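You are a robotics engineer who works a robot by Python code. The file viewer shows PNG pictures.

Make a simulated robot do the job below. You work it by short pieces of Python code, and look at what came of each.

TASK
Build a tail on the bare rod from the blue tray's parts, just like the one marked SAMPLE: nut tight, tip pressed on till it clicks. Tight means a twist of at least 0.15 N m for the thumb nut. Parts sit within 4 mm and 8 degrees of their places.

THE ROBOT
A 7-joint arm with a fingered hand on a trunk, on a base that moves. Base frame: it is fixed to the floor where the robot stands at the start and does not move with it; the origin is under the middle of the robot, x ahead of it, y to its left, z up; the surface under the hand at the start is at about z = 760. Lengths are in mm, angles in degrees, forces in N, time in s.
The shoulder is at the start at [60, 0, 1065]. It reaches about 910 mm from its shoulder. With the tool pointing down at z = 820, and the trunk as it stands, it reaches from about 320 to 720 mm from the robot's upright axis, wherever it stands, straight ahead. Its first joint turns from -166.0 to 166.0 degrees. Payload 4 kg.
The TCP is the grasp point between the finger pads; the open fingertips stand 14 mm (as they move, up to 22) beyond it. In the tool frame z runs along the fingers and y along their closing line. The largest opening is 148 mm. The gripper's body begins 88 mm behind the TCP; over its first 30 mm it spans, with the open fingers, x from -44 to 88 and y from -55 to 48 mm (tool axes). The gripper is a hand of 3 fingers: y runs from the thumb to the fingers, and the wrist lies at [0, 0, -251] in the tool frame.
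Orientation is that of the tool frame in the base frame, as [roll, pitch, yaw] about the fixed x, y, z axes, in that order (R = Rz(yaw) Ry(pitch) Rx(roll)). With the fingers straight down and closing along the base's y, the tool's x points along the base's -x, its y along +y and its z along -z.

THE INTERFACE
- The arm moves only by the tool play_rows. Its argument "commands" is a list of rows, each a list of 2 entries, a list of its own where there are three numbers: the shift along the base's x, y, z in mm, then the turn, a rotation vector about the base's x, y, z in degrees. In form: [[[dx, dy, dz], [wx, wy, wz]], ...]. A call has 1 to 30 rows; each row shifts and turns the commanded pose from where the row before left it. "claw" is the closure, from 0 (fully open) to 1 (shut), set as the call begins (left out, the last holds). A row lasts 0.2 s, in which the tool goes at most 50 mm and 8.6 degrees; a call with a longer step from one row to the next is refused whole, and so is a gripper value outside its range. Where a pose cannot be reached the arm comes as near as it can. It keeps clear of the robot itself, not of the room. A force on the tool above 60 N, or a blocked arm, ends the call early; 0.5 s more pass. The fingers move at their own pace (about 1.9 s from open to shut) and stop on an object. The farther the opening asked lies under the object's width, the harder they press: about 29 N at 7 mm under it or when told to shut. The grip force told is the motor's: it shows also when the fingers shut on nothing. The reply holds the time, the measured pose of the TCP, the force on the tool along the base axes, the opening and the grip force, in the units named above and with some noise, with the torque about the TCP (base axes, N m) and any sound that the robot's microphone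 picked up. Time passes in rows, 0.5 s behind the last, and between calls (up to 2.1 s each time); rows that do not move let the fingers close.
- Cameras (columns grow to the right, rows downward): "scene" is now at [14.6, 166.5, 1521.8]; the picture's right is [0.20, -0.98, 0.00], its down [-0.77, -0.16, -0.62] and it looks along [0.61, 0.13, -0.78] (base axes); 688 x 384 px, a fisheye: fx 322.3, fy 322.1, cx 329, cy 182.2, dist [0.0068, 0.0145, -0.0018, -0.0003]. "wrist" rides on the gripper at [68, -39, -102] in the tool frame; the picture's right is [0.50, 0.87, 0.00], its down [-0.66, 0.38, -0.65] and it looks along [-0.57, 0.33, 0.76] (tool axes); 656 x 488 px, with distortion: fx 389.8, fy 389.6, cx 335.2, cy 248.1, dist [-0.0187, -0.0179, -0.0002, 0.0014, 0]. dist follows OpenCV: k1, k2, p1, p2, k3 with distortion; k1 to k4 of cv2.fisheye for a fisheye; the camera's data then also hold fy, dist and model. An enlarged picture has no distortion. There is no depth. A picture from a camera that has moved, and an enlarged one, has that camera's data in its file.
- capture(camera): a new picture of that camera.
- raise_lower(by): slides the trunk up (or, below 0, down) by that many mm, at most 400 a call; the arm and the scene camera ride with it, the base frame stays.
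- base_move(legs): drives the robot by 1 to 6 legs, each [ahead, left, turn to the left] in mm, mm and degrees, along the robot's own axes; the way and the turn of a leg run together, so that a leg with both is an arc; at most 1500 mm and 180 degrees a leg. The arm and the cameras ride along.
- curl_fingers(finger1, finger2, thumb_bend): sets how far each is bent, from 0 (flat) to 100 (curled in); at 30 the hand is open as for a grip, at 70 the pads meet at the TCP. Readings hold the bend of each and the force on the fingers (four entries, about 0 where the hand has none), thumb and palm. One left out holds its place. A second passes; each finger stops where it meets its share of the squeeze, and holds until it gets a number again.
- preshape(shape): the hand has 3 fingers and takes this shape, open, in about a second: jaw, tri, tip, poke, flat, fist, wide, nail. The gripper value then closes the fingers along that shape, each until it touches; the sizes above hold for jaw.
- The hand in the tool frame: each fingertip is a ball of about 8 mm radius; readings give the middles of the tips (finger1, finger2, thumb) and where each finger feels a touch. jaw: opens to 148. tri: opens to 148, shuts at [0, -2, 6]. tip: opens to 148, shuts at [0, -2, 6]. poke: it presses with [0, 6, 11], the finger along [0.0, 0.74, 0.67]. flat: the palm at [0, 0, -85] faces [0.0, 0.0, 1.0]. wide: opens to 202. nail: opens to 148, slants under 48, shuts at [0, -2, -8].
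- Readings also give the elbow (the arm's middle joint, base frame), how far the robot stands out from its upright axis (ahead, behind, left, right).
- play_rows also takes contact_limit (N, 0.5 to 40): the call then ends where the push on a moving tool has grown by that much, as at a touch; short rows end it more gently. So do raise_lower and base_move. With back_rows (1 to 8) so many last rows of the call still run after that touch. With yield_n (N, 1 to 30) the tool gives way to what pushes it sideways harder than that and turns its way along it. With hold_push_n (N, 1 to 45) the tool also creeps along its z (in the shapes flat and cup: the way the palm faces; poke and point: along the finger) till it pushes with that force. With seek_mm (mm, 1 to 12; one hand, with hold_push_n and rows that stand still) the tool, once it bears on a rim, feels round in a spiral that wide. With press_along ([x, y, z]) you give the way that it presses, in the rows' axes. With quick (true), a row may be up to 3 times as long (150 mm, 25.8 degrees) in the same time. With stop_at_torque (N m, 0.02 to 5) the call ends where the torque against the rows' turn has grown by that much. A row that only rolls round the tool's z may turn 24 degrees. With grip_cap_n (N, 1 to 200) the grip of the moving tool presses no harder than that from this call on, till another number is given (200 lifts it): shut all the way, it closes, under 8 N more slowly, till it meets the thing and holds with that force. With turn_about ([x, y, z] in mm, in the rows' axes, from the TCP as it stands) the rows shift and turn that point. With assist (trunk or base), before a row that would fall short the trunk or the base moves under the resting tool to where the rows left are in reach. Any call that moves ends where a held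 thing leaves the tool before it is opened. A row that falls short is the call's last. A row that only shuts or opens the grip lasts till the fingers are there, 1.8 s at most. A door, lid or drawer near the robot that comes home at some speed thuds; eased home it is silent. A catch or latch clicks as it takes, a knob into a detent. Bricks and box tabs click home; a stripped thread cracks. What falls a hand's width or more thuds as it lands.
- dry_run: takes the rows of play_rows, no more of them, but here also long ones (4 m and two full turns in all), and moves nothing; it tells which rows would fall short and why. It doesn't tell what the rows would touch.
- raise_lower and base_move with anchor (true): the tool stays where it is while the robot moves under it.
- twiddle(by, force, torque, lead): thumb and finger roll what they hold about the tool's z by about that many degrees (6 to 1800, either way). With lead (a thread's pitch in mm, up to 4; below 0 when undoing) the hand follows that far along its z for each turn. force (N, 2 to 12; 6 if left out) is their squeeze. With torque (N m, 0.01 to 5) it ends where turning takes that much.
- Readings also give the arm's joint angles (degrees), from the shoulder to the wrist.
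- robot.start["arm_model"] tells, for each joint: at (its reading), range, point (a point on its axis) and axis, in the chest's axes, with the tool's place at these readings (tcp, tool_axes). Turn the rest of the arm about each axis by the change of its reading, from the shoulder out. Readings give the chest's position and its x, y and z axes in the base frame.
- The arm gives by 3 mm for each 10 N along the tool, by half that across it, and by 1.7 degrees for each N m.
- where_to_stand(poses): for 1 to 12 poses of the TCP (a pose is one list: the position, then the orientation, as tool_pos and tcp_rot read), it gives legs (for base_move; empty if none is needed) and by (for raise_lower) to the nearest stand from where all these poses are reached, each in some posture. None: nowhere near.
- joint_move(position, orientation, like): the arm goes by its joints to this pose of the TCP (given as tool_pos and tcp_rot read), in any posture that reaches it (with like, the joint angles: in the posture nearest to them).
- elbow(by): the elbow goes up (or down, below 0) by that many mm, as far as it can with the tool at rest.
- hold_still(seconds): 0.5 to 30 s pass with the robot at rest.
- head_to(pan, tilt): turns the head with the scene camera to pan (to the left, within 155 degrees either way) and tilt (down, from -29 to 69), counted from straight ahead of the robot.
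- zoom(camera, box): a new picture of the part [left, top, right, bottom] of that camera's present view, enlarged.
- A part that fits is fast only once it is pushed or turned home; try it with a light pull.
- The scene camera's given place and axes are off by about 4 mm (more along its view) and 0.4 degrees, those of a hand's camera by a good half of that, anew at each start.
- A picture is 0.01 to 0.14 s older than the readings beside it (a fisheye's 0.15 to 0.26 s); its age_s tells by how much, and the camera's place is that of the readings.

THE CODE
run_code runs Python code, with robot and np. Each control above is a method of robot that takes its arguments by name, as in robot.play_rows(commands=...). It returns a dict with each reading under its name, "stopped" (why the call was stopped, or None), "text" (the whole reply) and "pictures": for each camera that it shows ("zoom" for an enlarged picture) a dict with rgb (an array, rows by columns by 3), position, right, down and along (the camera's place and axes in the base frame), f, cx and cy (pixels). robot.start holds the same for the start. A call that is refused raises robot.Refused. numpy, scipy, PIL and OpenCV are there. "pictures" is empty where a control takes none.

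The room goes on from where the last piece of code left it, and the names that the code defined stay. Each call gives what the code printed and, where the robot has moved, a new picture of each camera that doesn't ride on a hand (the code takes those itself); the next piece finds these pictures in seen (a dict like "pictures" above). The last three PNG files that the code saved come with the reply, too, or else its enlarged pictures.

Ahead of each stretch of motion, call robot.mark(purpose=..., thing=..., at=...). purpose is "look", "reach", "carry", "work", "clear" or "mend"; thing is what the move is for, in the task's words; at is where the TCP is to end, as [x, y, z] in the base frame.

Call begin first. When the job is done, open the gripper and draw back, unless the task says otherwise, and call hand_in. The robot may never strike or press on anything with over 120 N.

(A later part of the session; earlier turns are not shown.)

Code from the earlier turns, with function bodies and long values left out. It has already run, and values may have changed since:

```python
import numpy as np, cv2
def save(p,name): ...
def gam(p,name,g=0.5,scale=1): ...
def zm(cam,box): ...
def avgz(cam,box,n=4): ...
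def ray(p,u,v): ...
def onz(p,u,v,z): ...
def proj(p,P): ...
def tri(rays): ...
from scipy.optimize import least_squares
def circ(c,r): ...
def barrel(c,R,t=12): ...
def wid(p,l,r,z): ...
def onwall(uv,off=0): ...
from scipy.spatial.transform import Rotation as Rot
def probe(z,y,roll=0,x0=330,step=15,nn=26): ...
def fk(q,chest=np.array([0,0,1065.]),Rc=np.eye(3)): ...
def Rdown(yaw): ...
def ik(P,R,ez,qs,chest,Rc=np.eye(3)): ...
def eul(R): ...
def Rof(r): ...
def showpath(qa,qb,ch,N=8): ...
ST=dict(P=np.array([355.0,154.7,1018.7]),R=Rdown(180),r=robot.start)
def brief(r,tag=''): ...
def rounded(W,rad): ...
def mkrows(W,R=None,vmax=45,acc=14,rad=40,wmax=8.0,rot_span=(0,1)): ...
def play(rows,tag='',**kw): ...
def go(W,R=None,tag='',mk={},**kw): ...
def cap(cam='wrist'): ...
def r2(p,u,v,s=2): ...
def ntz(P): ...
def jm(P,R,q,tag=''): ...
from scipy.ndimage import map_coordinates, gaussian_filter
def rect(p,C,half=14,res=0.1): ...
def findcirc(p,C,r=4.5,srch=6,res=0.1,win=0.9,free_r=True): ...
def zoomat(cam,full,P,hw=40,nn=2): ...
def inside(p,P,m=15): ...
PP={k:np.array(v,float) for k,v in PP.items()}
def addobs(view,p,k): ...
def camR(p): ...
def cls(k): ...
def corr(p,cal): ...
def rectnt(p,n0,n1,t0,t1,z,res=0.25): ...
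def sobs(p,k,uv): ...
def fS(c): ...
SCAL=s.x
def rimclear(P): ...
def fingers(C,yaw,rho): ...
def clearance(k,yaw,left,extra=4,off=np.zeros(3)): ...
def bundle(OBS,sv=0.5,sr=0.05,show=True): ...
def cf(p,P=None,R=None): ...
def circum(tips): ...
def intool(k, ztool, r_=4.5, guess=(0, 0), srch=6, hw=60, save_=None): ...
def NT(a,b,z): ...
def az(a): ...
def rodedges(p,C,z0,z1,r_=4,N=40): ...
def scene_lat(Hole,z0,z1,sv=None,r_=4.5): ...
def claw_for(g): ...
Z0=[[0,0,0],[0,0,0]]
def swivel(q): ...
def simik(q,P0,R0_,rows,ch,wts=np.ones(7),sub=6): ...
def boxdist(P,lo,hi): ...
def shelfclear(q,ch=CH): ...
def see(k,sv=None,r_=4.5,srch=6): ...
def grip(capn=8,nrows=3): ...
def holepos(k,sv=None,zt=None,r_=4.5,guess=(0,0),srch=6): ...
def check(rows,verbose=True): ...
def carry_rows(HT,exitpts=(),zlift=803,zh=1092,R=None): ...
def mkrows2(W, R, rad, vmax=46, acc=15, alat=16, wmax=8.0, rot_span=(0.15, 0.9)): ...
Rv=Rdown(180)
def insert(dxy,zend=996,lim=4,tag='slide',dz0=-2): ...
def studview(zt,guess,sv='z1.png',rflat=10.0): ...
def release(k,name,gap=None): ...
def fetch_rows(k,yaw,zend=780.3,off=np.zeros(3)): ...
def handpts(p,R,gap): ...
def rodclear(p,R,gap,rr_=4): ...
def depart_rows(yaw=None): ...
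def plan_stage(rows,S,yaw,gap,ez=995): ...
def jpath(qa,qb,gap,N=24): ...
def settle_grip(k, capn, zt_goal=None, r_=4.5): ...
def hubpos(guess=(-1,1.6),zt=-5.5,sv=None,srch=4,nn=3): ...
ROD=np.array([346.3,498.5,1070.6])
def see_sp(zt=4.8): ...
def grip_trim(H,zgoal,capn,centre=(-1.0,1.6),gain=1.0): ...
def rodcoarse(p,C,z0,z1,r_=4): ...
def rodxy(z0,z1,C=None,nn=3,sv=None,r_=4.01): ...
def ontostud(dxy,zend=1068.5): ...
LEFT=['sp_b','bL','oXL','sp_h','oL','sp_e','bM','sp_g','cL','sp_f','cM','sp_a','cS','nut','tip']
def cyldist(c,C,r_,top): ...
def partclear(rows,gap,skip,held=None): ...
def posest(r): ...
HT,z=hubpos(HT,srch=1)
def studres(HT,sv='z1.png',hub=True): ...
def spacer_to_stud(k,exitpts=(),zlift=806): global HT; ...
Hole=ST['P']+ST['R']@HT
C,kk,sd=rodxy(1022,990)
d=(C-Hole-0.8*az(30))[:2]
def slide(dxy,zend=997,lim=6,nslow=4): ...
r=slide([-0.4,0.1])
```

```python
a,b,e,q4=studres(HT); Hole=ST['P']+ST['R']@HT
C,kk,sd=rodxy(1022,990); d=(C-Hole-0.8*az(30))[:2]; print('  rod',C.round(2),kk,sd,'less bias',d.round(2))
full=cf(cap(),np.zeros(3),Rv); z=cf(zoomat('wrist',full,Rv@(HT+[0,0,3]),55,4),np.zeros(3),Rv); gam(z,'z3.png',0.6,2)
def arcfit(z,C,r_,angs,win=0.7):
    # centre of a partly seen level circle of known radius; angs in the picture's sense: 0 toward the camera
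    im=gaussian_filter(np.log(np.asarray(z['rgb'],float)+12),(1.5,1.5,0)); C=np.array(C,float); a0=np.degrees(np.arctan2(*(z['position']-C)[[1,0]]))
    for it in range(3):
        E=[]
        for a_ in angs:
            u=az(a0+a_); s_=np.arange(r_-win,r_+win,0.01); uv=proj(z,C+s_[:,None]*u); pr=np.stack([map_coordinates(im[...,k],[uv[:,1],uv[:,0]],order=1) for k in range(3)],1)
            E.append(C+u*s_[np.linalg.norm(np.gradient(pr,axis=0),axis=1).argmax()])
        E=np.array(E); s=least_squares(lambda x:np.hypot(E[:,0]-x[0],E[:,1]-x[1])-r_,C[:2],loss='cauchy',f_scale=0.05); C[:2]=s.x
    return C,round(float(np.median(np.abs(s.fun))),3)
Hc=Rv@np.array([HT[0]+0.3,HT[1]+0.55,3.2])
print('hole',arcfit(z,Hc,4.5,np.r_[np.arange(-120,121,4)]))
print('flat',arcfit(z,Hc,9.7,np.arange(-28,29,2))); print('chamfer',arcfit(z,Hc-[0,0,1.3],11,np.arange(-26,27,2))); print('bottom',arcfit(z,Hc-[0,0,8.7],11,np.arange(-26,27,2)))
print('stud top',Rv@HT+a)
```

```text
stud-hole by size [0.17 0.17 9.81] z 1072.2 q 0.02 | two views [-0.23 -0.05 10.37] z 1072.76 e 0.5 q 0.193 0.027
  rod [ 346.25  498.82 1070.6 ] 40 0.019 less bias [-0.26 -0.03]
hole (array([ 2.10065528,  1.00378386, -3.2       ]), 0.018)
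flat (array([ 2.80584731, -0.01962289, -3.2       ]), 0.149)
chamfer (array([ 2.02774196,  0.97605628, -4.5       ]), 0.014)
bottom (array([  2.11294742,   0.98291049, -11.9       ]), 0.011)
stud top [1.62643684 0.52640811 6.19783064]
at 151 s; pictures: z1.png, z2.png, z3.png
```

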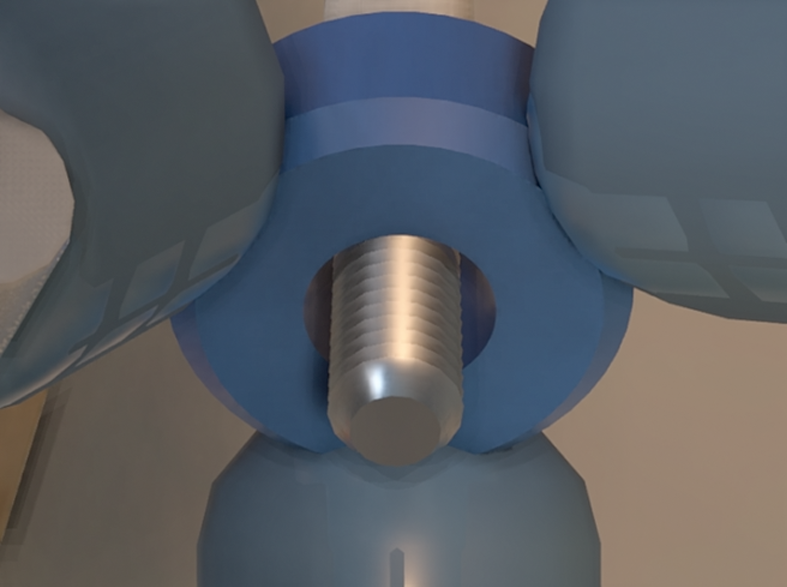

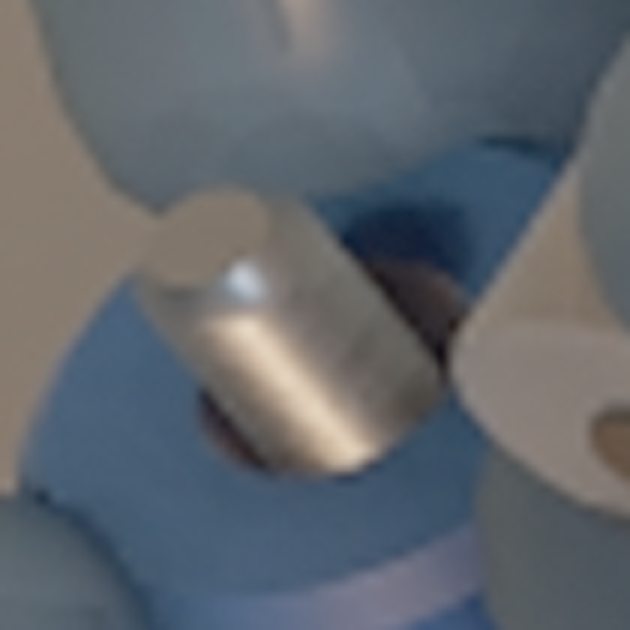

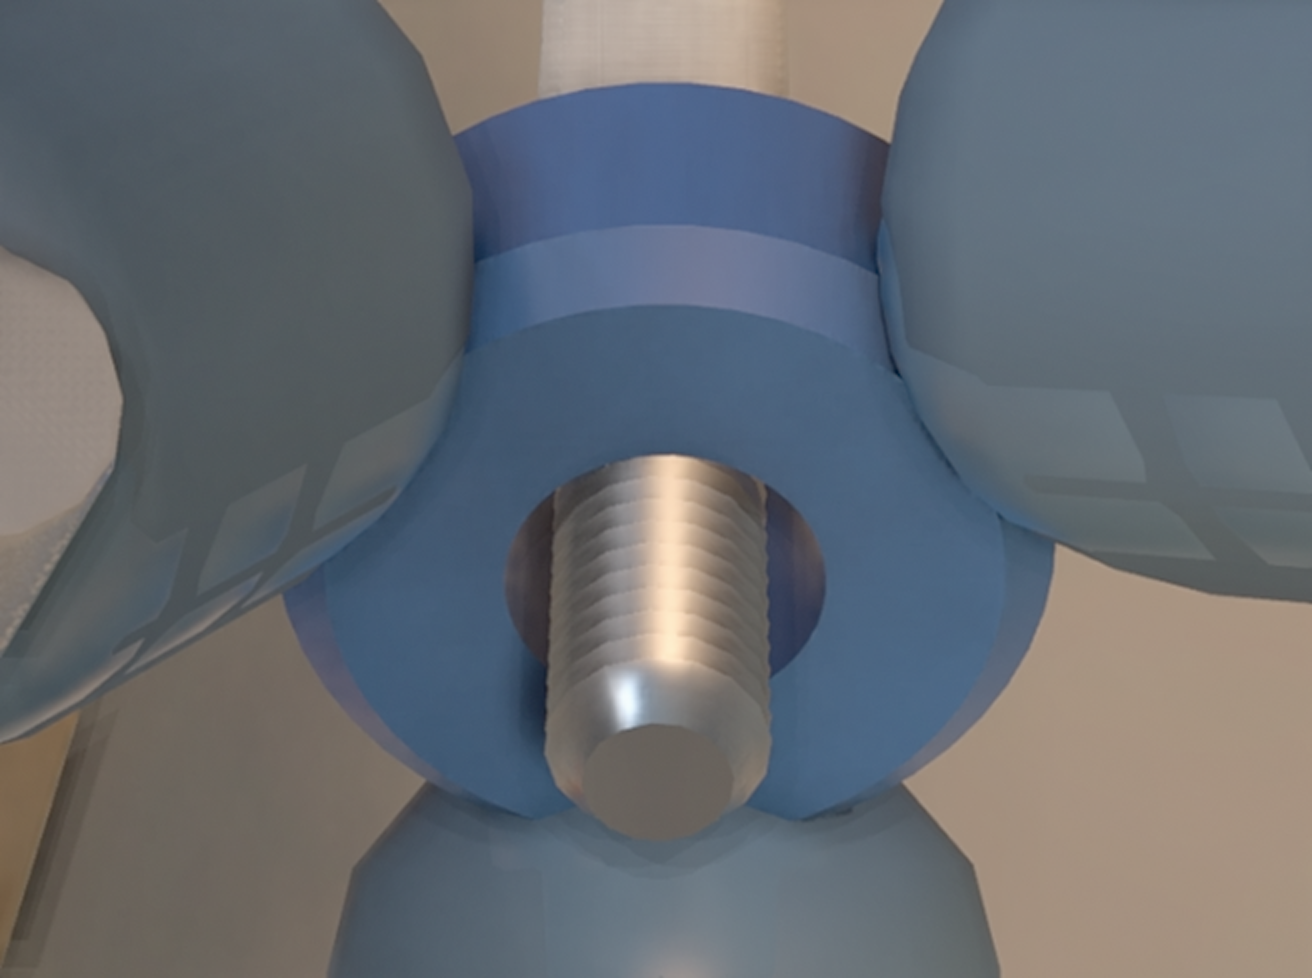

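```python
robot.mark(purpose='mend',thing='blue spacer',at=[343.7,497.3,997])
r=play([[[0,0,1.6],[0,0,0]],[[-0.7,-0.7,0.4],[0,0,0]],Z0],'ease')
def pause_measure(k,HT,sv='z1.png'):
    # hole and stud top in one wrist picture; the head camera fixes the stud's height against the hole
    R=ST['R']; P0=ST['P']; Hole=P0+R@HT
    full=cf(cap()); z=cf(zoomat('wrist',full,Hole,55,5)); gam(z,sv,0.7,1.2); cam=z['position']
    if cls(k)=='disc':
        P,r1,q1=findcirc(z,Hole,10.0,1.6,win=0.45); Hn=cam+(P-cam)*10.0/r1
    else:
        C,q1=arcfit(z,Hole,4.5,np.arange(-110,111,4),win=1.3); C,q1=arcfit(z,C,4.5,np.arange(-110,111,4),win=0.5)
        fits=[(arcfit(z,C,r_,np.r_[np.arange(-112,-50,2),np.arange(-20,21,4),np.arange(50,113,2)],win=0.4),r_) for r_ in np.arange(4.44,4.57,0.01)]
        (C,q1),r1=min(fits,key=lambda x:x[0][1]); Hn=cam+(C-cam)*4.5/r1
        if abs(Hn[2]-Hole[2])>0.6: Hn=C
        else: Hn=(Hn+C)/2
    best=None
    for zt in (ROD[2]+0.5,ROD[2]+2.5):
        Pt,rr,q=findcirc(z,np.array([Hn[0],Hn[1],zt]),r=2.0,srch=2.2,res=0.04,win=0.35); A=cam+(Pt-cam)*2.0/rr
        if best is None or q<best[1]: best=(A,q)
    A,q=best; d1=(A-cam)/np.linalg.norm(A-cam)
    fs=corr(cap('scene'),SCAL); p=corr(zoomat('scene',fs,Hn+[0,-3.5,0],27,6),SCAL)
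    Ph,r1s,q1s=findcirc(p,Hn+[0,-3.5,0],4.5,srch=3.5,win=0.5,free_r=False); p=dict(p); p['position']=p['position']+(Hn-Ph)
    u,v=proj(p,Hn)[0]; gam({'rgb':np.asarray(p['rgb'])[int(v)-60:int(v)+45,int(u)-55:int(u)+50]},'z2.png',0.5,5)
    out=[]
    for zt in np.arange(ROD[2]-1.5,ROD[2]+4.1,1.0):
        G=cam+d1*(zt-cam[2])/d1[2]; Ps,r4,q4=findcirc(p,G,r=2.0,srch=0.4,res=0.05,win=0.35,free_r=False); out.append((q4,Ps))
    q4,Ps=min(out,key=lambda x:x[0]); d2=(Ps-p['position']); d2/=np.linalg.norm(d2); B,e=tri([(cam,d1),(p['position'],d2)]); B=cam+d1*((B-cam)@d1)
    print('  hole now',(R.T@(Hn-P0)).round(2),'was',HT.round(2),round(q1,3))
    print('  stud-hole by size',(A-Hn).round(2),'z',round(A[2],2),'q',round(q,3),'| two views',(B-Hn).round(2),'z',round(B[2],2),'e',round(e[0],2),'q',round(q1s,3),round(q4,3))
    return Hn,A-Hn,B-Hn
Hn,a,b=pause_measure('sp_e',np.array([-2.1,1.0,3.5]))
C,kk,sd=rodxy(1022,990); print('  rod less bias',(C-Hn-0.8*az(30))[:2].round(2))
```

```text
ease t 151.8 pos [344.4, 498.1, 1067.6] cmd [343.7, 497.4, 1068.0] rot [179.8, 0.0, -179.9] F [-0.3, -0.4, 0.8] gap 18.2 grip 9.1 elb n,t,z 390 103 1256 chest z 1064.2   
  hole now [-1.82  0.88  3.5 ] was [-2.1  1.   3.5] 0.019
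  stud-hole by size [ 0.58 -0.13  8.68] z 1073.18 q 0.019 | two views [-0.82 -0.91 10.64] z 1075.14 e 0.25 q 0.193 0.036
  rod less bias [ 0.16 -0.3 ]
at 152 s; pictures: scene, z1.png, z2.png
```

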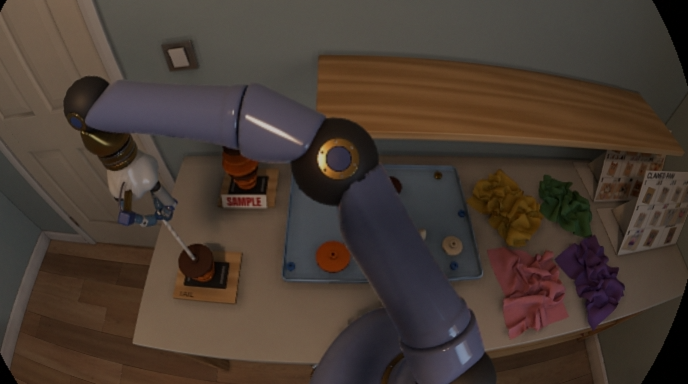

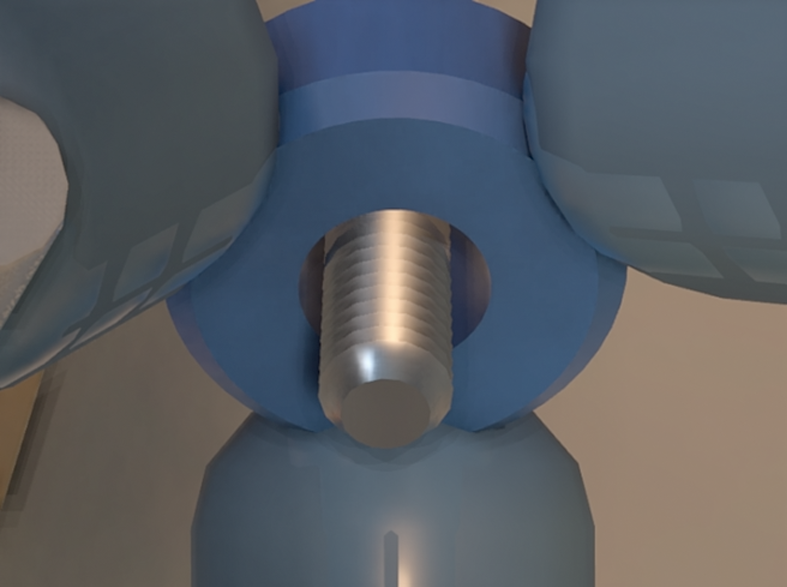

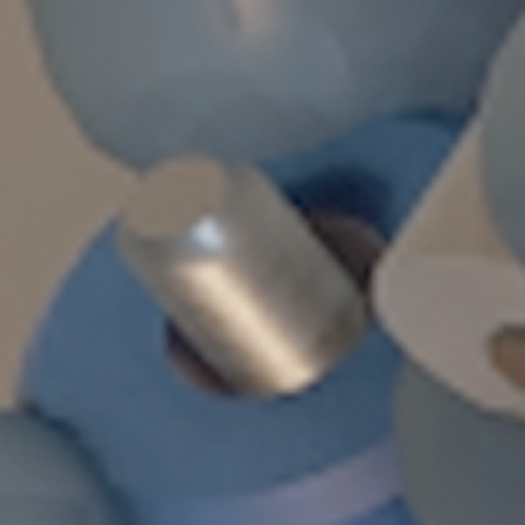

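```python
robot.mark(purpose='carry',thing='blue spacer',at=[344,497,997])
r=slide([0.3,-0.25],lim=4); gam(cap(),'z1.png',0.7)
```

```text
slide t 156.1 pos [344.3, 496.7, 995.4] cmd [344.0, 497.1, 997.0] rot [179.8, 0.1, -179.9] F [-0.6, -0.9, -0.3] gap 18.8 grip 8.8 elb n,t,z 409 96 1239 chest z 1064.6   
  ff [6.5, 7.7, 0.1, 0.0, 8.7, 0.0]
at 156 s; pictures: scene, z1.png
```

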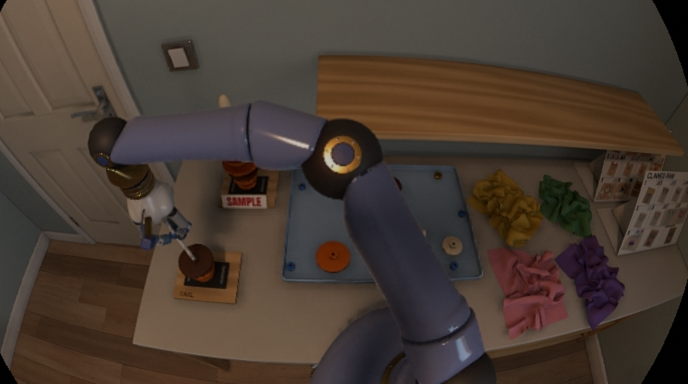

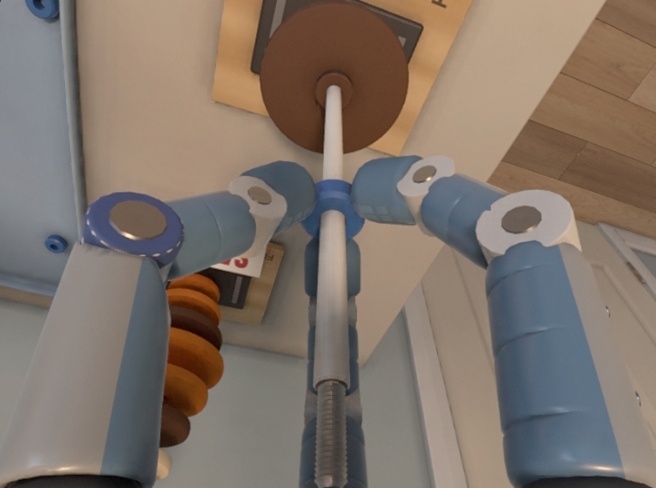

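```python
r=release('sp_e','blue spacer',gap=34); gam(cap(),'z1.png',0.7)
T=PP['oXL']; P=ST['P']
W=[[P[0],P[1],1112],NT(445,310,1108),NT(480,90,900),NT(525,5,812),np.r_[T[:2],804],np.r_[T[:2],779.5]]
rows=mkrows2(W,Rdown(215),[22,70,90,35,11],rot_span=(0.25,0.8)); c,ok=check(rows); pc_=partclear(rows,114,'oXL'); pc2=partclear(rows[:-3],114,None)
P=ST['P'].copy(); m=[]
for d,w in rows:
    for s_ in range(4): P=P+np.array(d)/4; m.append(rodclear(P,ST['R'],114))
print('rod clearance',min(m))
assert ok and c>6 and pc_>5 and min(m)>10
robot.mark(purpose='reach',thing='largest orange disc',at=[*T[:2].round(),779])
r=play(rows,'fetch',claw=claw_for(114)); print(r['joint angles'],r['finger forces'],r.get('touch'))
H,z=hubpos(zt=-4.8,srch=6); gam(cap(),'z2.png',0.7)
```

```text
release t 157.4 pos [344.4, 496.8, 995.6] cmd [344.0, 497.1, 997.0] rot [179.8, 0.0, -179.9] F [-0.3, -0.4, 0.8] gap 34.6 grip 0.1 elb n,t,z 409 96 1239 chest z 1064.6   SOUND ['thud']
  rows 22 min shelf clearance 20.8 | every row is in reach
  nearest part (np.float64(21.8), 'tip')
  nearest part (np.float64(15.6), 'oXL')
rod clearance -0.05475527001890157
Traceback (most recent call last):
  File "code92", line 10, in <module>
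    assert ok and c>6 and pc_>5 and min(m)>10
           ^^^^^^^^^^^^^^^^^^^^^^^^^^^^^^^^^^
AssertionError
at 157 s; pictures: scene, z1.png
```

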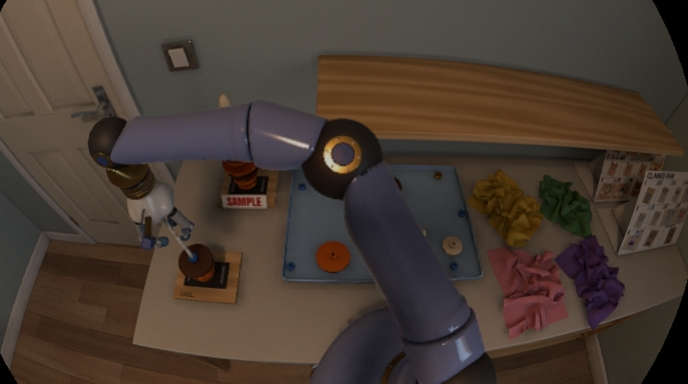

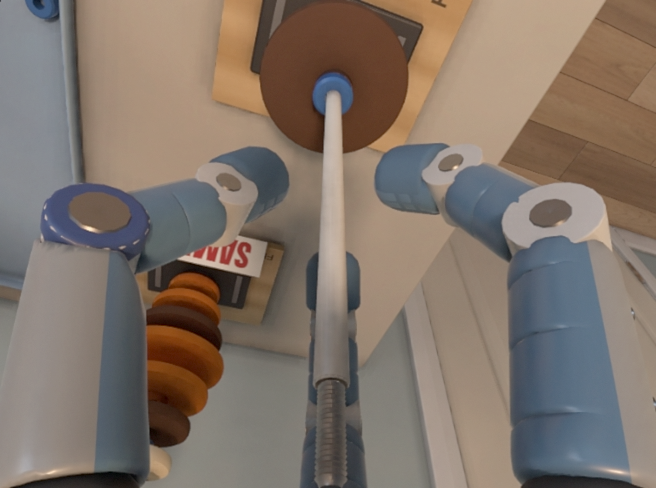

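```python
def rodpath(rows,gap):
    P=ST['P'].copy(); R=ST['R'].copy(); m=[]
    for d,w in rows:
        for s_ in range(4):
            P=P+np.array(d)/4; R=Rot.from_rotvec(np.array(w)/4,degrees=True).as_matrix()@R
            if np.linalg.norm((P-ROD)[:2])>5: m.append(rodclear(P,R,gap))
    print('  rod clearance',round(min(m),1)); return min(m)
assert rodpath(rows,114)>10
robot.mark(purpose='reach',thing='largest orange disc',at=[*T[:2].round(),779])
r=play(rows,'fetch',claw=claw_for(114)); print(r['joint angles'],r['finger forces'],r.get('touch'))
H,z=hubpos(zt=-4.8,srch=6); gam(cap(),'z2.png',0.7)
```

```text
rod clearance 43.3
fetch t 162.2 pos [559.2, 77.9, 778.3] cmd [559.9, 77.0, 779.5] rot [179.9, 0.3, -145.0] F [0.1, 0.4, 0.5] gap 113.7 grip 0.1 elb n,t,z 398 -289 1152 chest z 1065.9   
[38.1, 73.2, 72.1, 117.6, -82.5, 66.6, -49.7] [0.6, 0.1, 0.0, 0.1, 0.1, 0.0] [[60.3, 32.6, 14.3], None, None]
  hub by flat [ 0.44  0.96 -6.  ] 0.026 by hole [-0.18  1.33 -5.08] 0.029
at 162 s; pictures: scene, z2.png
```

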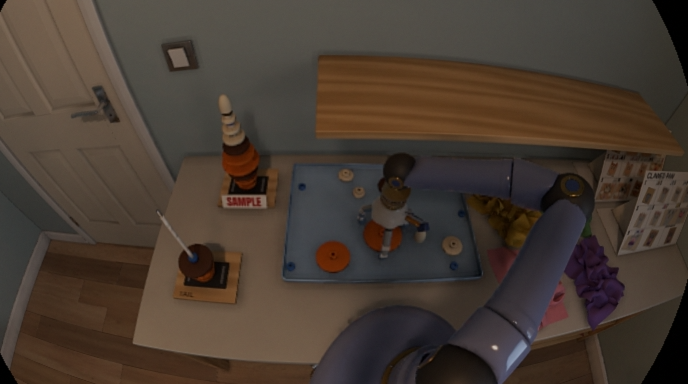

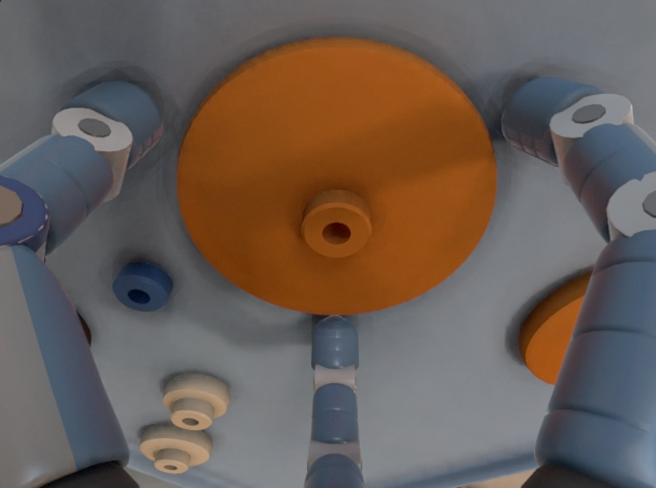

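```python
r=grip_trim(H,-5.9,13,centre=(-0.3,1.4),gain=0.5)
HT,z=hubpos()
rows=carry_rows(HT,[(505,40)],zlift=806)+[Z0]; c,ok=check(rows); assert ok and c>4 and partclear(rows,98,'oXL',104)>3
robot.mark(purpose='carry',thing='largest orange disc',at=[345.5,497,997])
r=play(rows,'carry'); print(r['finger forces']); LEFT.remove('oXL')
HT,z=hubpos(HT); gam(cap(),'z1.png',0.7)
Hole=ST['P']+ST['R']@HT; print('rod-hole by aim',(ROD-Hole)[:2].round(2))
E=posest(r); print('pose-cmd',(E-ST['P']).round(1).tolist(),(E-ST['P']).mean(0).round(2))
l,lat,rr,q=scene_lat(Hole,995,975,'z3.png'); print('scene lateral',l,lat,rr,q)
zz=cf(avgz('wrist',[270,0,400,90],3)); gam(zz,'z2.png',0.6)
print(arcfit(zz,np.r_[ROD[:2],858.5],42.64,np.arange(-85,86,3),win=2.0))
```

```text
grip t 164.2 pos [558.8, 77.5, 779.0] cmd [559.7, 76.6, 779.6] rot [179.9, 0.3, -145.0] F [0.3, -0.2, 0.3] gap 94.3 grip 12.7 elb n,t,z 399 -290 1152 chest z 1065.9   
  ff [12.0, 10.8, 0.0, 0.0, 10.7, 0.0] meanF [0.06, -0.31, 0.64] touch [[42.2, 24.6, 6.7], [-44.2, 25.0, 5.5], [-0.5, -52.2, 5.7]]
  hub by flat [-2.11 -1.05 -6.32] 0.026 by hole [-2.71 -0.73 -5.45] 0.029
  rows 21 min shelf clearance 19.2 | every row is in reach
  nearest part (np.float64(10.8), 'oL')
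carry t 168.7 pos [343.7, 499.5, 1090.4] cmd [344.2, 499.5, 1092.0] rot [-180.0, -0.1, 179.8] F [-0.1, 0.6, 0.2] gap 94.4 grip 13.0 elb n,t,z 379 111 1261 chest z 1066.1   
[11.1, 10.8, 0.0, 0.0, 11.2, 0.0]
  hub by flat [-2.56 -1.12 -5.61] 0.029 by hole [-2.85 -0.98 -5.24] 0.024
rod-hole by aim [-0.45  0.08]
pose-cmd [[-1.0, 0.5, -1.1], [-0.5, -0.0, -1.6], [0.4, -1.1, -2.1]] [-0.39 -0.2  -1.59]
scene lateral 0.23440366728750797 [-0.85451189  0.51943183  0.        ] 4.41 0.0307448491170339
(array([349.30872957, 498.53852207, 858.5       ]), 0.41)
at 169 s; pictures: scene, z1.png, z3.png, z2.png
```

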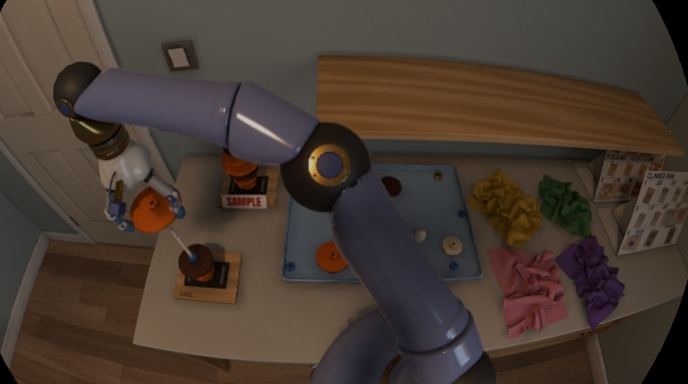

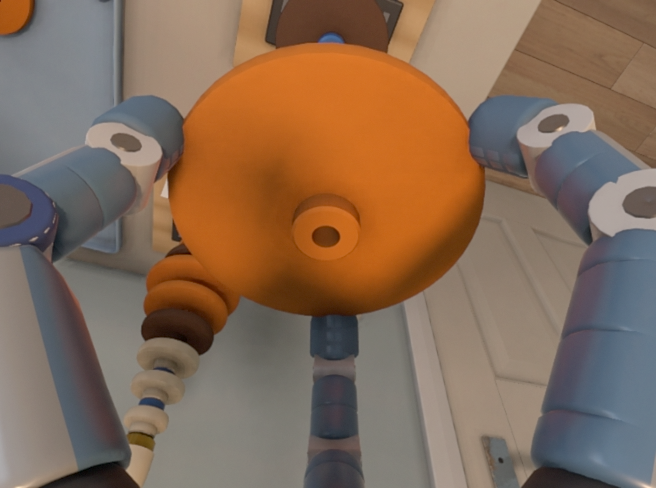

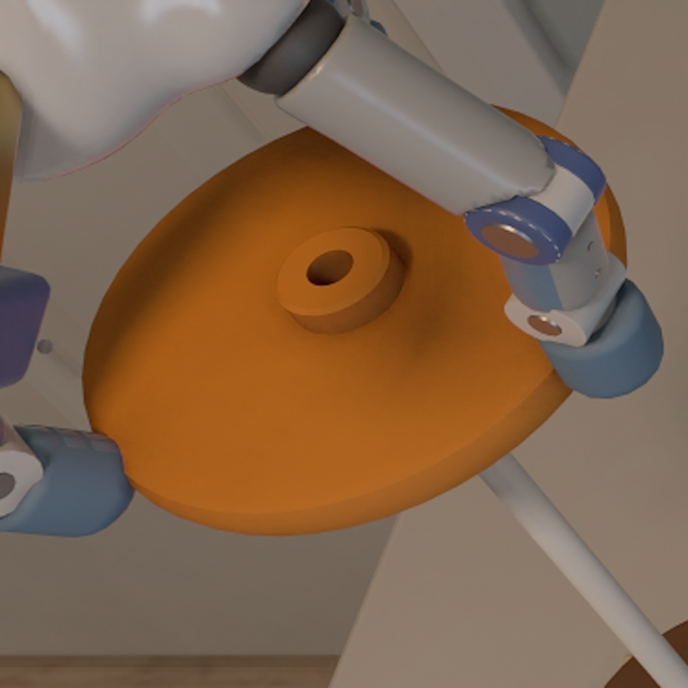

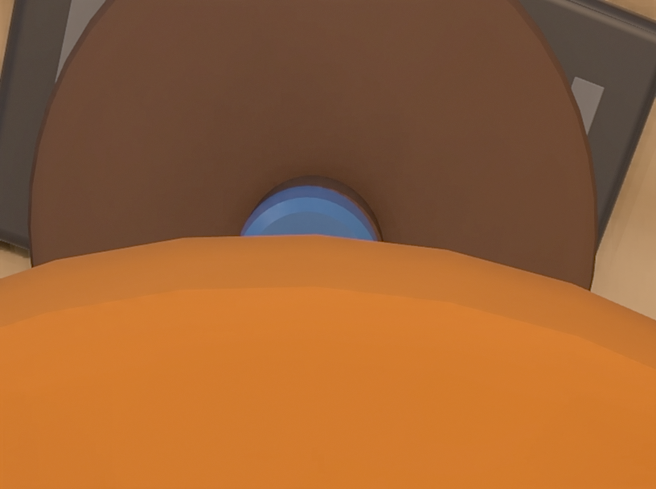

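```python
r=ontostud([-0.1,0.1]); assert not r['stopped']
Hn,a,b=pause_measure('oXL',HT)
```

```text
stud t 170.4 pos [343.8, 500.3, 1068.1] cmd [344.1, 499.6, 1068.5] rot [179.9, -0.1, 179.9] F [-0.1, 0.2, -0.3] gap 94.4 grip 12.8 elb n,t,z 386 104 1255 chest z 1066.1   
  hole now [-2.88 -1.51 -5.47] was [-2.56 -1.12 -5.61] 0.029
  stud-hole by size [-0.42 -0.41 -0.41] z 1073.57 q 0.009 | two views [ 0.09 -0.15 -1.11] z 1072.87 e 0.0 q 0.023 0.019
at 170 s; pictures: scene, z1.png, z2.png
```

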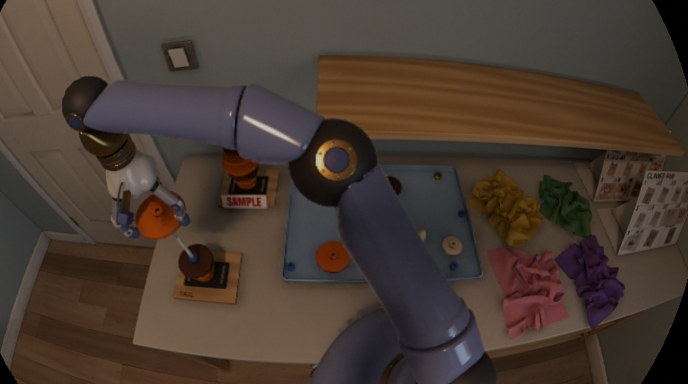

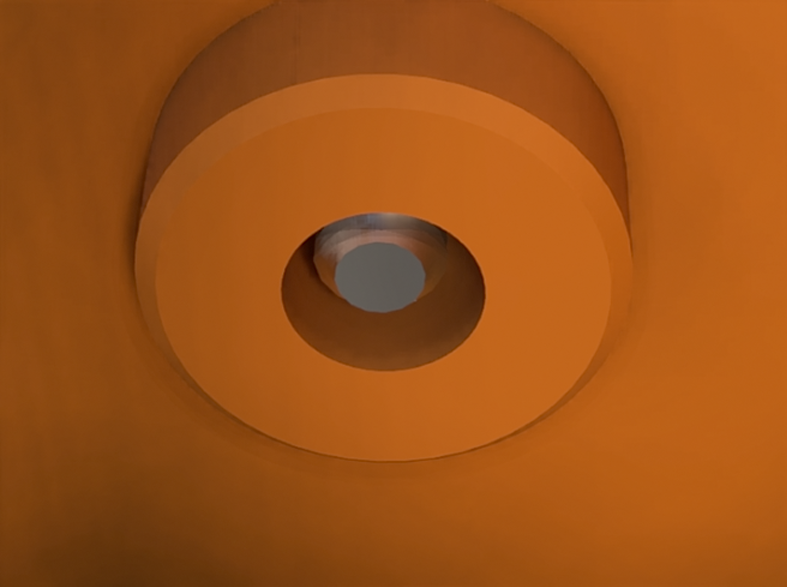

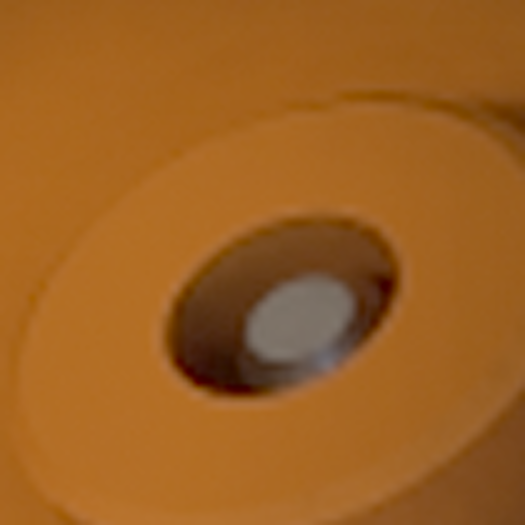

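```python
r=slide([-0.1,-0.1],lim=4); gam(cap(),'z1.png',0.7)
```

```text
slide t 174.7 pos [344.5, 500.4, 996.3] cmd [344.0, 499.5, 997.0] rot [179.9, -0.1, 179.9] F [-1.5, -0.6, 0.1] gap 94.3 grip 12.7 elb n,t,z 408 99 1234 chest z 1064.9   
  ff [11.9, 10.4, 0.0, 0.1, 12.1, 0.0]
at 175 s; pictures: scene, z1.png
```

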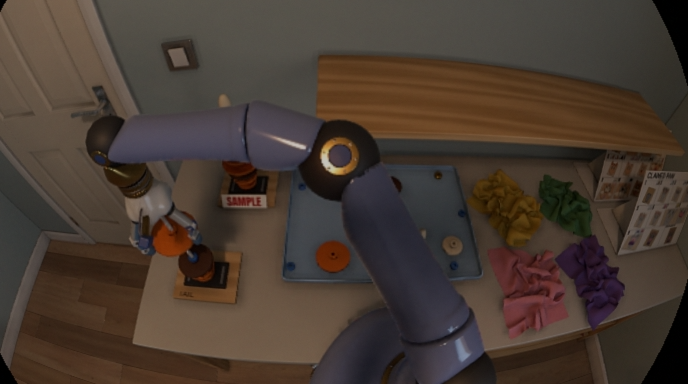

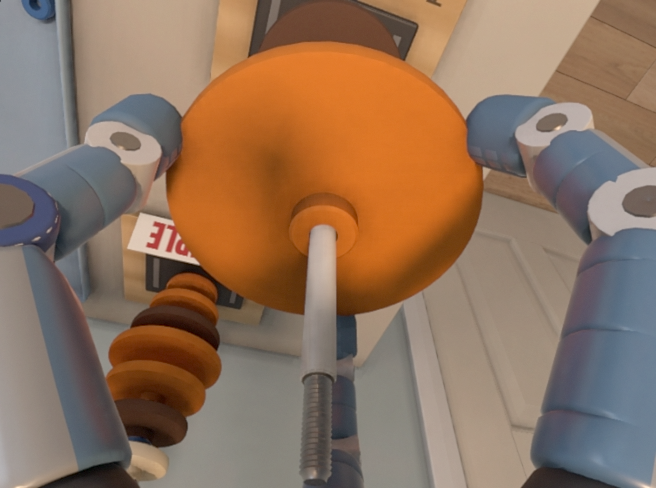

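```python
def goto_under(k,name,gap,yaw,via,S=None,zend=779.4,off=np.zeros(3),zt=805,yaw_s=None):
    S=NT(505,120,816) if S is None else S; yaw_s=yaw if yaw_s is None else yaw_s
    rows=depart_rows(); rodpath(rows,gap); qb,res=plan_stage(rows,S,yaw_s,gap); assert res[0]>20 and res[1]>20 and res[2]>792
    T=PP[k]+off; robot.mark(purpose='reach',thing=name,at=[*T[:2].round(),779])
    r=play(rows,'depart',claw=claw_for(gap)); assert not r['stopped']
    r=jm(S,Rdown(yaw_s),qb,'stage'); assert not r['stopped'] and swivel(r['joint angles'])>92
    W=[NT(a_,b_,zt) for a_,b_ in via]+[np.r_[T[:2],zt-1],np.r_[T[:2],zend]]
    rows=mkrows2(W,Rdown(yaw),[20]+[50]*(len(via)-1)+[11],vmax=38,acc=12); c,ok=check(rows); pc_=partclear(rows,gap,k); assert ok and c>6 and pc_>3
    r=play(rows,'in'); print('  ff',r['finger forces'],r.get('touch')); return r
r=release('oXL','largest orange disc'); gam(cap(),'z1.png',0.7)
STACKR=4
r=goto_under('sp_h','blue spacer',32,195,[(540,80)],yaw_s=188)
H,q=see_sp(); gam(cap(),'z2.png',0.7)
```

```text
release t 176.2 pos [344.6, 500.6, 996.4] cmd [344.0, 499.5, 997.0] rot [179.9, -0.1, 179.9] F [1.0, -0.5, -0.5] gap 112.8 grip 0.0 elb n,t,z 407 96 1236 chest z 1064.9   SOUND ['thud']
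  rod clearance 19.5
  joint path: shelf, rod, lowest, tilt (40, 87, 799, 8)
depart t 178.6 pos [358.4, 379.2, 1076.6] cmd [356.4, 378.9, 1075.0] rot [179.8, 0.0, 180.0] F [-0.3, 1.0, 0.6] gap 31.8 grip 0.0 elb n,t,z 398 -27 1305 chest z 1065.2   
stage t 180.7 pos [471.5, 218.9, 814.8] cmd [470.8, 218.6, 816.0] rot [179.7, -0.1, -172.1] F [0.3, -0.8, 0.6] gap 31.8 grip 0.0 elb n,t,z 467 -202 1022 chest z 1066.2   
  q [18.9, 97.8, 95.0, 120.9, -94.2, 98.0, 3.5]
  rows 11 min shelf clearance 9.7 | every row is in reach
  nearest part (np.float64(8.0), 'oL')
in t 183.2 pos [647.4, 79.6, 779.5] cmd [649.0, 79.8, 779.4] rot [179.9, 0.2, -165.1] F [0.1, 0.7, 2.7] gap 31.8 grip 0.0 elb n,t,z 420 -283 1032 chest z 1066.6   
  ff [0.7, 1.4, 0.0, 0.0, 0.0, 0.0] [[21.3, 10.3, 15.5], [-20.1, 10.4, 14.9], None]
  spacer in tool [-1.32  2.29  5.59] 0.028
at 183 s; pictures: scene, z1.png, z2.png
```

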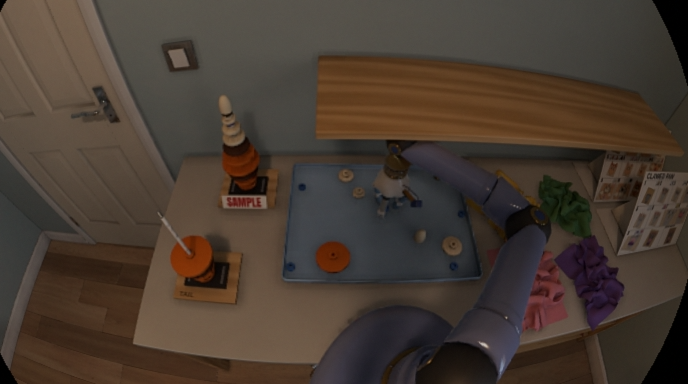

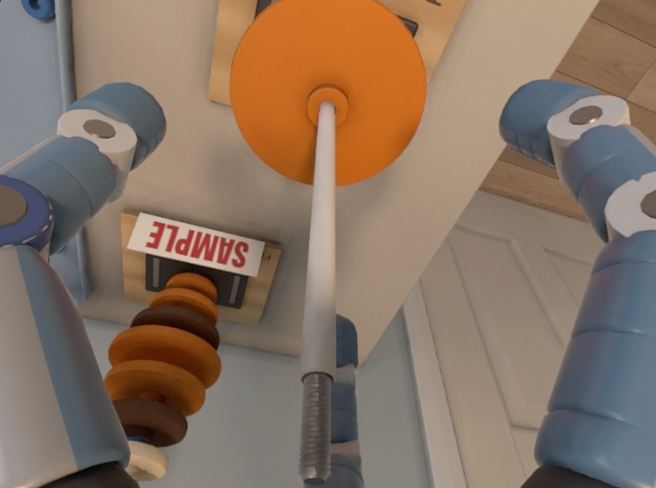

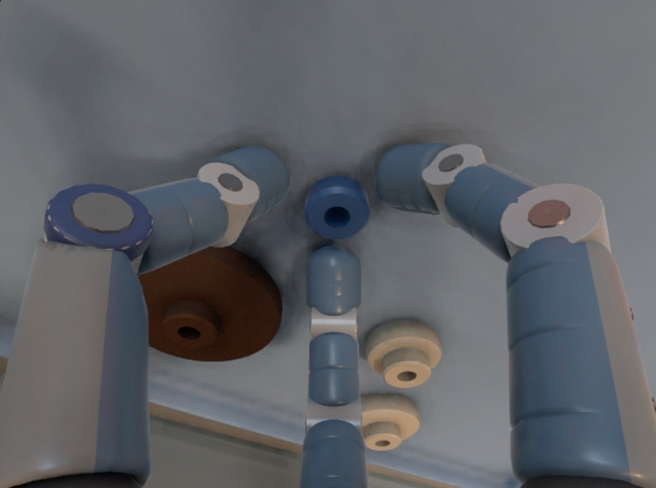

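```python
def spacer_to_stud(k,exitpts=(),zlift=805,lo=(1025,990)):
    global HT
    HT,q=see_sp(4.3); r=ST['r']
    assert q<0.08 and 15<r['finger_gap']<24 and min(r['finger forces'][0],r['finger forces'][1],r['finger forces'][4])>2.5
    rows=carry_rows(HT,exitpts,zlift=zlift)+[Z0]; c,ok=check(rows); assert ok and c>4 and partclear(rows,20,k,22)>2
    robot.mark(purpose='carry',thing='blue spacer',at=[345.5,497,997])
    r=play(rows,'carry'); print(r['finger forces']); LEFT.remove(k)
    HT,q=see_sp(4.0); gam(cap(),'z3.png',0.7); assert q<0.08
    Hole=ST['P']+ST['R']@HT
    C,kk,sd=rodxy(1040,1010); d=(C-Hole-0.8*az(30))[:2]; print('  rod',C.round(2),kk,sd,'less bias',d.round(2)); assert kk>30 and np.abs(d).max()<5
    r=ontostud(d); assert not r['stopped']
    Hn,a,b=pause_measure(k,HT)
    C,kk,sd=rodxy(*lo); d=(C-Hn-0.7*az(30))[:2]; print('  rod',C.round(2),kk,sd,'less bias',d.round(2)); return a,b,d
r=grip_trim(H,H[2],8,gain=0.3)
a,b,d=spacer_to_stud('sp_h',[(515,60)])
```

```text
grip t 184.5 pos [648.7, 79.3, 777.7] cmd [649.0, 80.0, 779.4] rot [179.9, 0.2, -165.2] F [-0.2, 0.0, -0.4] gap 16.5 grip 8.0 elb n,t,z 417 -284 1034 chest z 1066.5   
  ff [8.0, 6.6, 0.0, 0.1, 6.7, 0.1] meanF [-0.01, 0.17, 1.02] touch [[10.6, 4.7, 6.0], [-8.3, 6.5, 5.7], [2.0, -10.0, 6.8]]
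  spacer in tool [-0.2   1.04  4.42] 0.003
  rows 23 min shelf clearance 10.7 | every row is in reach
  nearest part (np.float64(15.3), 'oL')
carry t 189.5 pos [346.4, 496.7, 1092.3] cmd [346.1, 497.5, 1092.0] rot [179.8, 0.1, -179.8] F [-0.2, 0.3, 0.3] gap 17.1 grip 7.9 elb n,t,z 384 107 1253 chest z 1065.5   
[8.5, 6.6, 0.0, 0.0, 6.8, 0.0]
  spacer in tool [-0.44  1.38  4.17] 0.031
  rod [ 347.21  498.93 1070.6 ] 41 0.031 less bias [-0.02 -0.31]
stud t 191.1 pos [345.6, 498.6, 1067.0] cmd [346.1, 497.1, 1068.5] rot [179.8, 0.1, -179.8] F [0.6, -0.2, -0.2] gap 17.1 grip 8.4 elb n,t,z 393 104 1247 chest z 1065.5   
  hole now [-0.26  1.35  4.17] was [-0.44  1.38  4.17] 0.02
  stud-hole by size [ 0.58 -0.47  7.89] z 1072.22 q 0.021 | two views [ 0.52 -0.5   7.97] z 1072.3 e 0.41 q 0.134 0.04
  rod [ 346.84  498.07 1070.6 ] 41 0.042 less bias [-0.11 -0.78]
at 191 s; pictures: scene, z3.png, z1.png, z2.png
```

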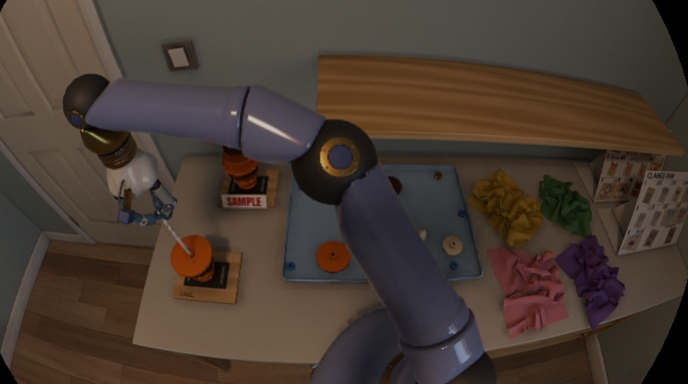

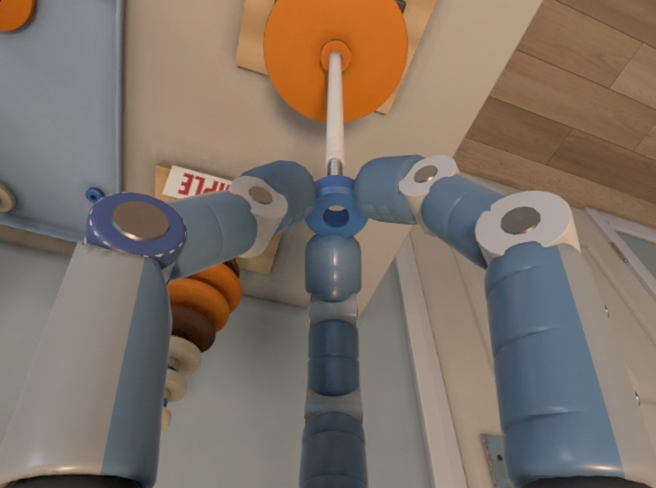

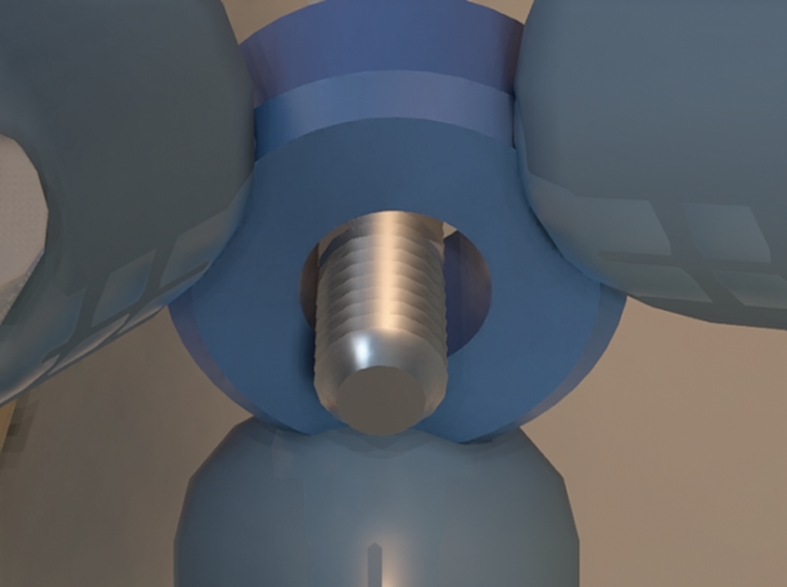

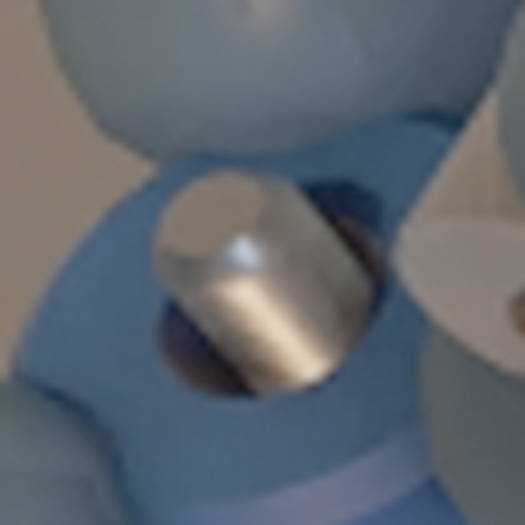

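```python
r=slide([0.35,-0.57],lim=4); gam(cap(),'z1.png',0.7)
```

```text
slide t 195.4 pos [345.2, 497.4, 998.1] cmd [346.4, 496.6, 997.0] rot [179.8, 0.1, -179.8] F [0.1, -0.3, -0.1] gap 17.1 grip 7.9 elb n,t,z 414 93 1228 chest z 1065.3   
  ff [8.3, 6.2, 0.1, 0.0, 6.2, 0.0]
at 195 s; pictures: scene, z1.png
```

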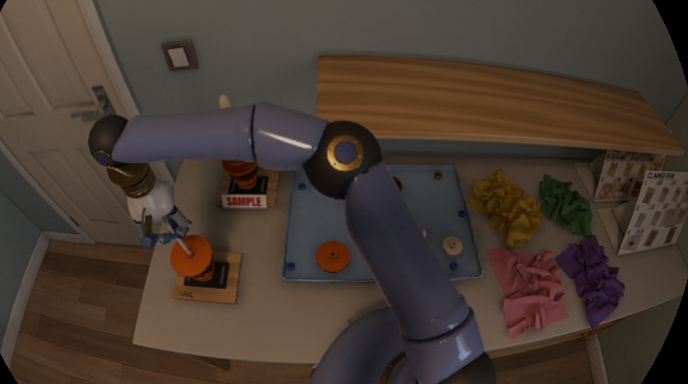

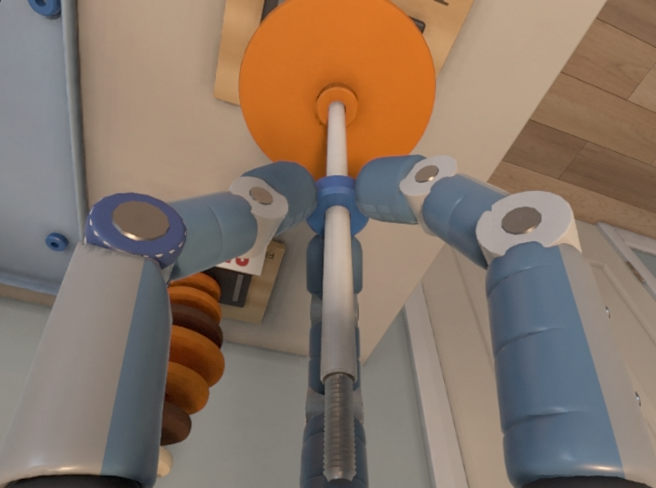

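```python
r=release('sp_h','blue spacer',gap=34); gam(cap(),'z1.png',0.7)
rows=fetch_rows('oL',168,zend=779.6); c,ok=check(rows); assert ok and c>6 and partclear(rows,98,'oL')>5 and rodpath(rows,98)>10
robot.mark(purpose='reach',thing='large orange disc',at=[*PP['oL'][:2].round(),779])
r=play(rows,'fetch',claw=claw_for(98)); print(r['joint angles'],r['finger forces'],r.get('touch'))
H,z=hubpos(zt=-4.8,srch=6); gam(cap(),'z2.png',0.7)
```

```text
release t 196.8 pos [345.3, 497.6, 997.8] cmd [346.4, 496.6, 997.0] rot [179.8, 0.1, -179.8] F [0.2, 0.4, -0.6] gap 35.7 grip 0.0 elb n,t,z 414 93 1228 chest z 1065.3   SOUND ['thud']
  rows 19 min shelf clearance 54.3 | every row is in reach
  nearest part (np.float64(30.7), 'sp_a')
  rod clearance 34.8
fetch t 201.1 pos [472.0, 196.4, 778.1] cmd [471.6, 194.4, 779.6] rot [179.8, 0.0, 168.2] F [-0.2, -0.4, 3.3] gap 96.5 grip 0.0 elb n,t,z 455 -188 1185 chest z 1065.8   
[17.3, 67.5, 68.8, 123.4, -81.1, 60.5, 21.3] [1.1, 2.6, 0.0, 0.0, 0.0, 0.1] [[52.3, 29.1, 14.5], [-51.1, 29.7, 15.5], None]
  hub by flat [-0.08 -0.58 -5.72] 0.028 by hole [-0.4  -0.4  -5.29] 0.024
at 201 s; pictures: scene, z1.png, z2.png
```

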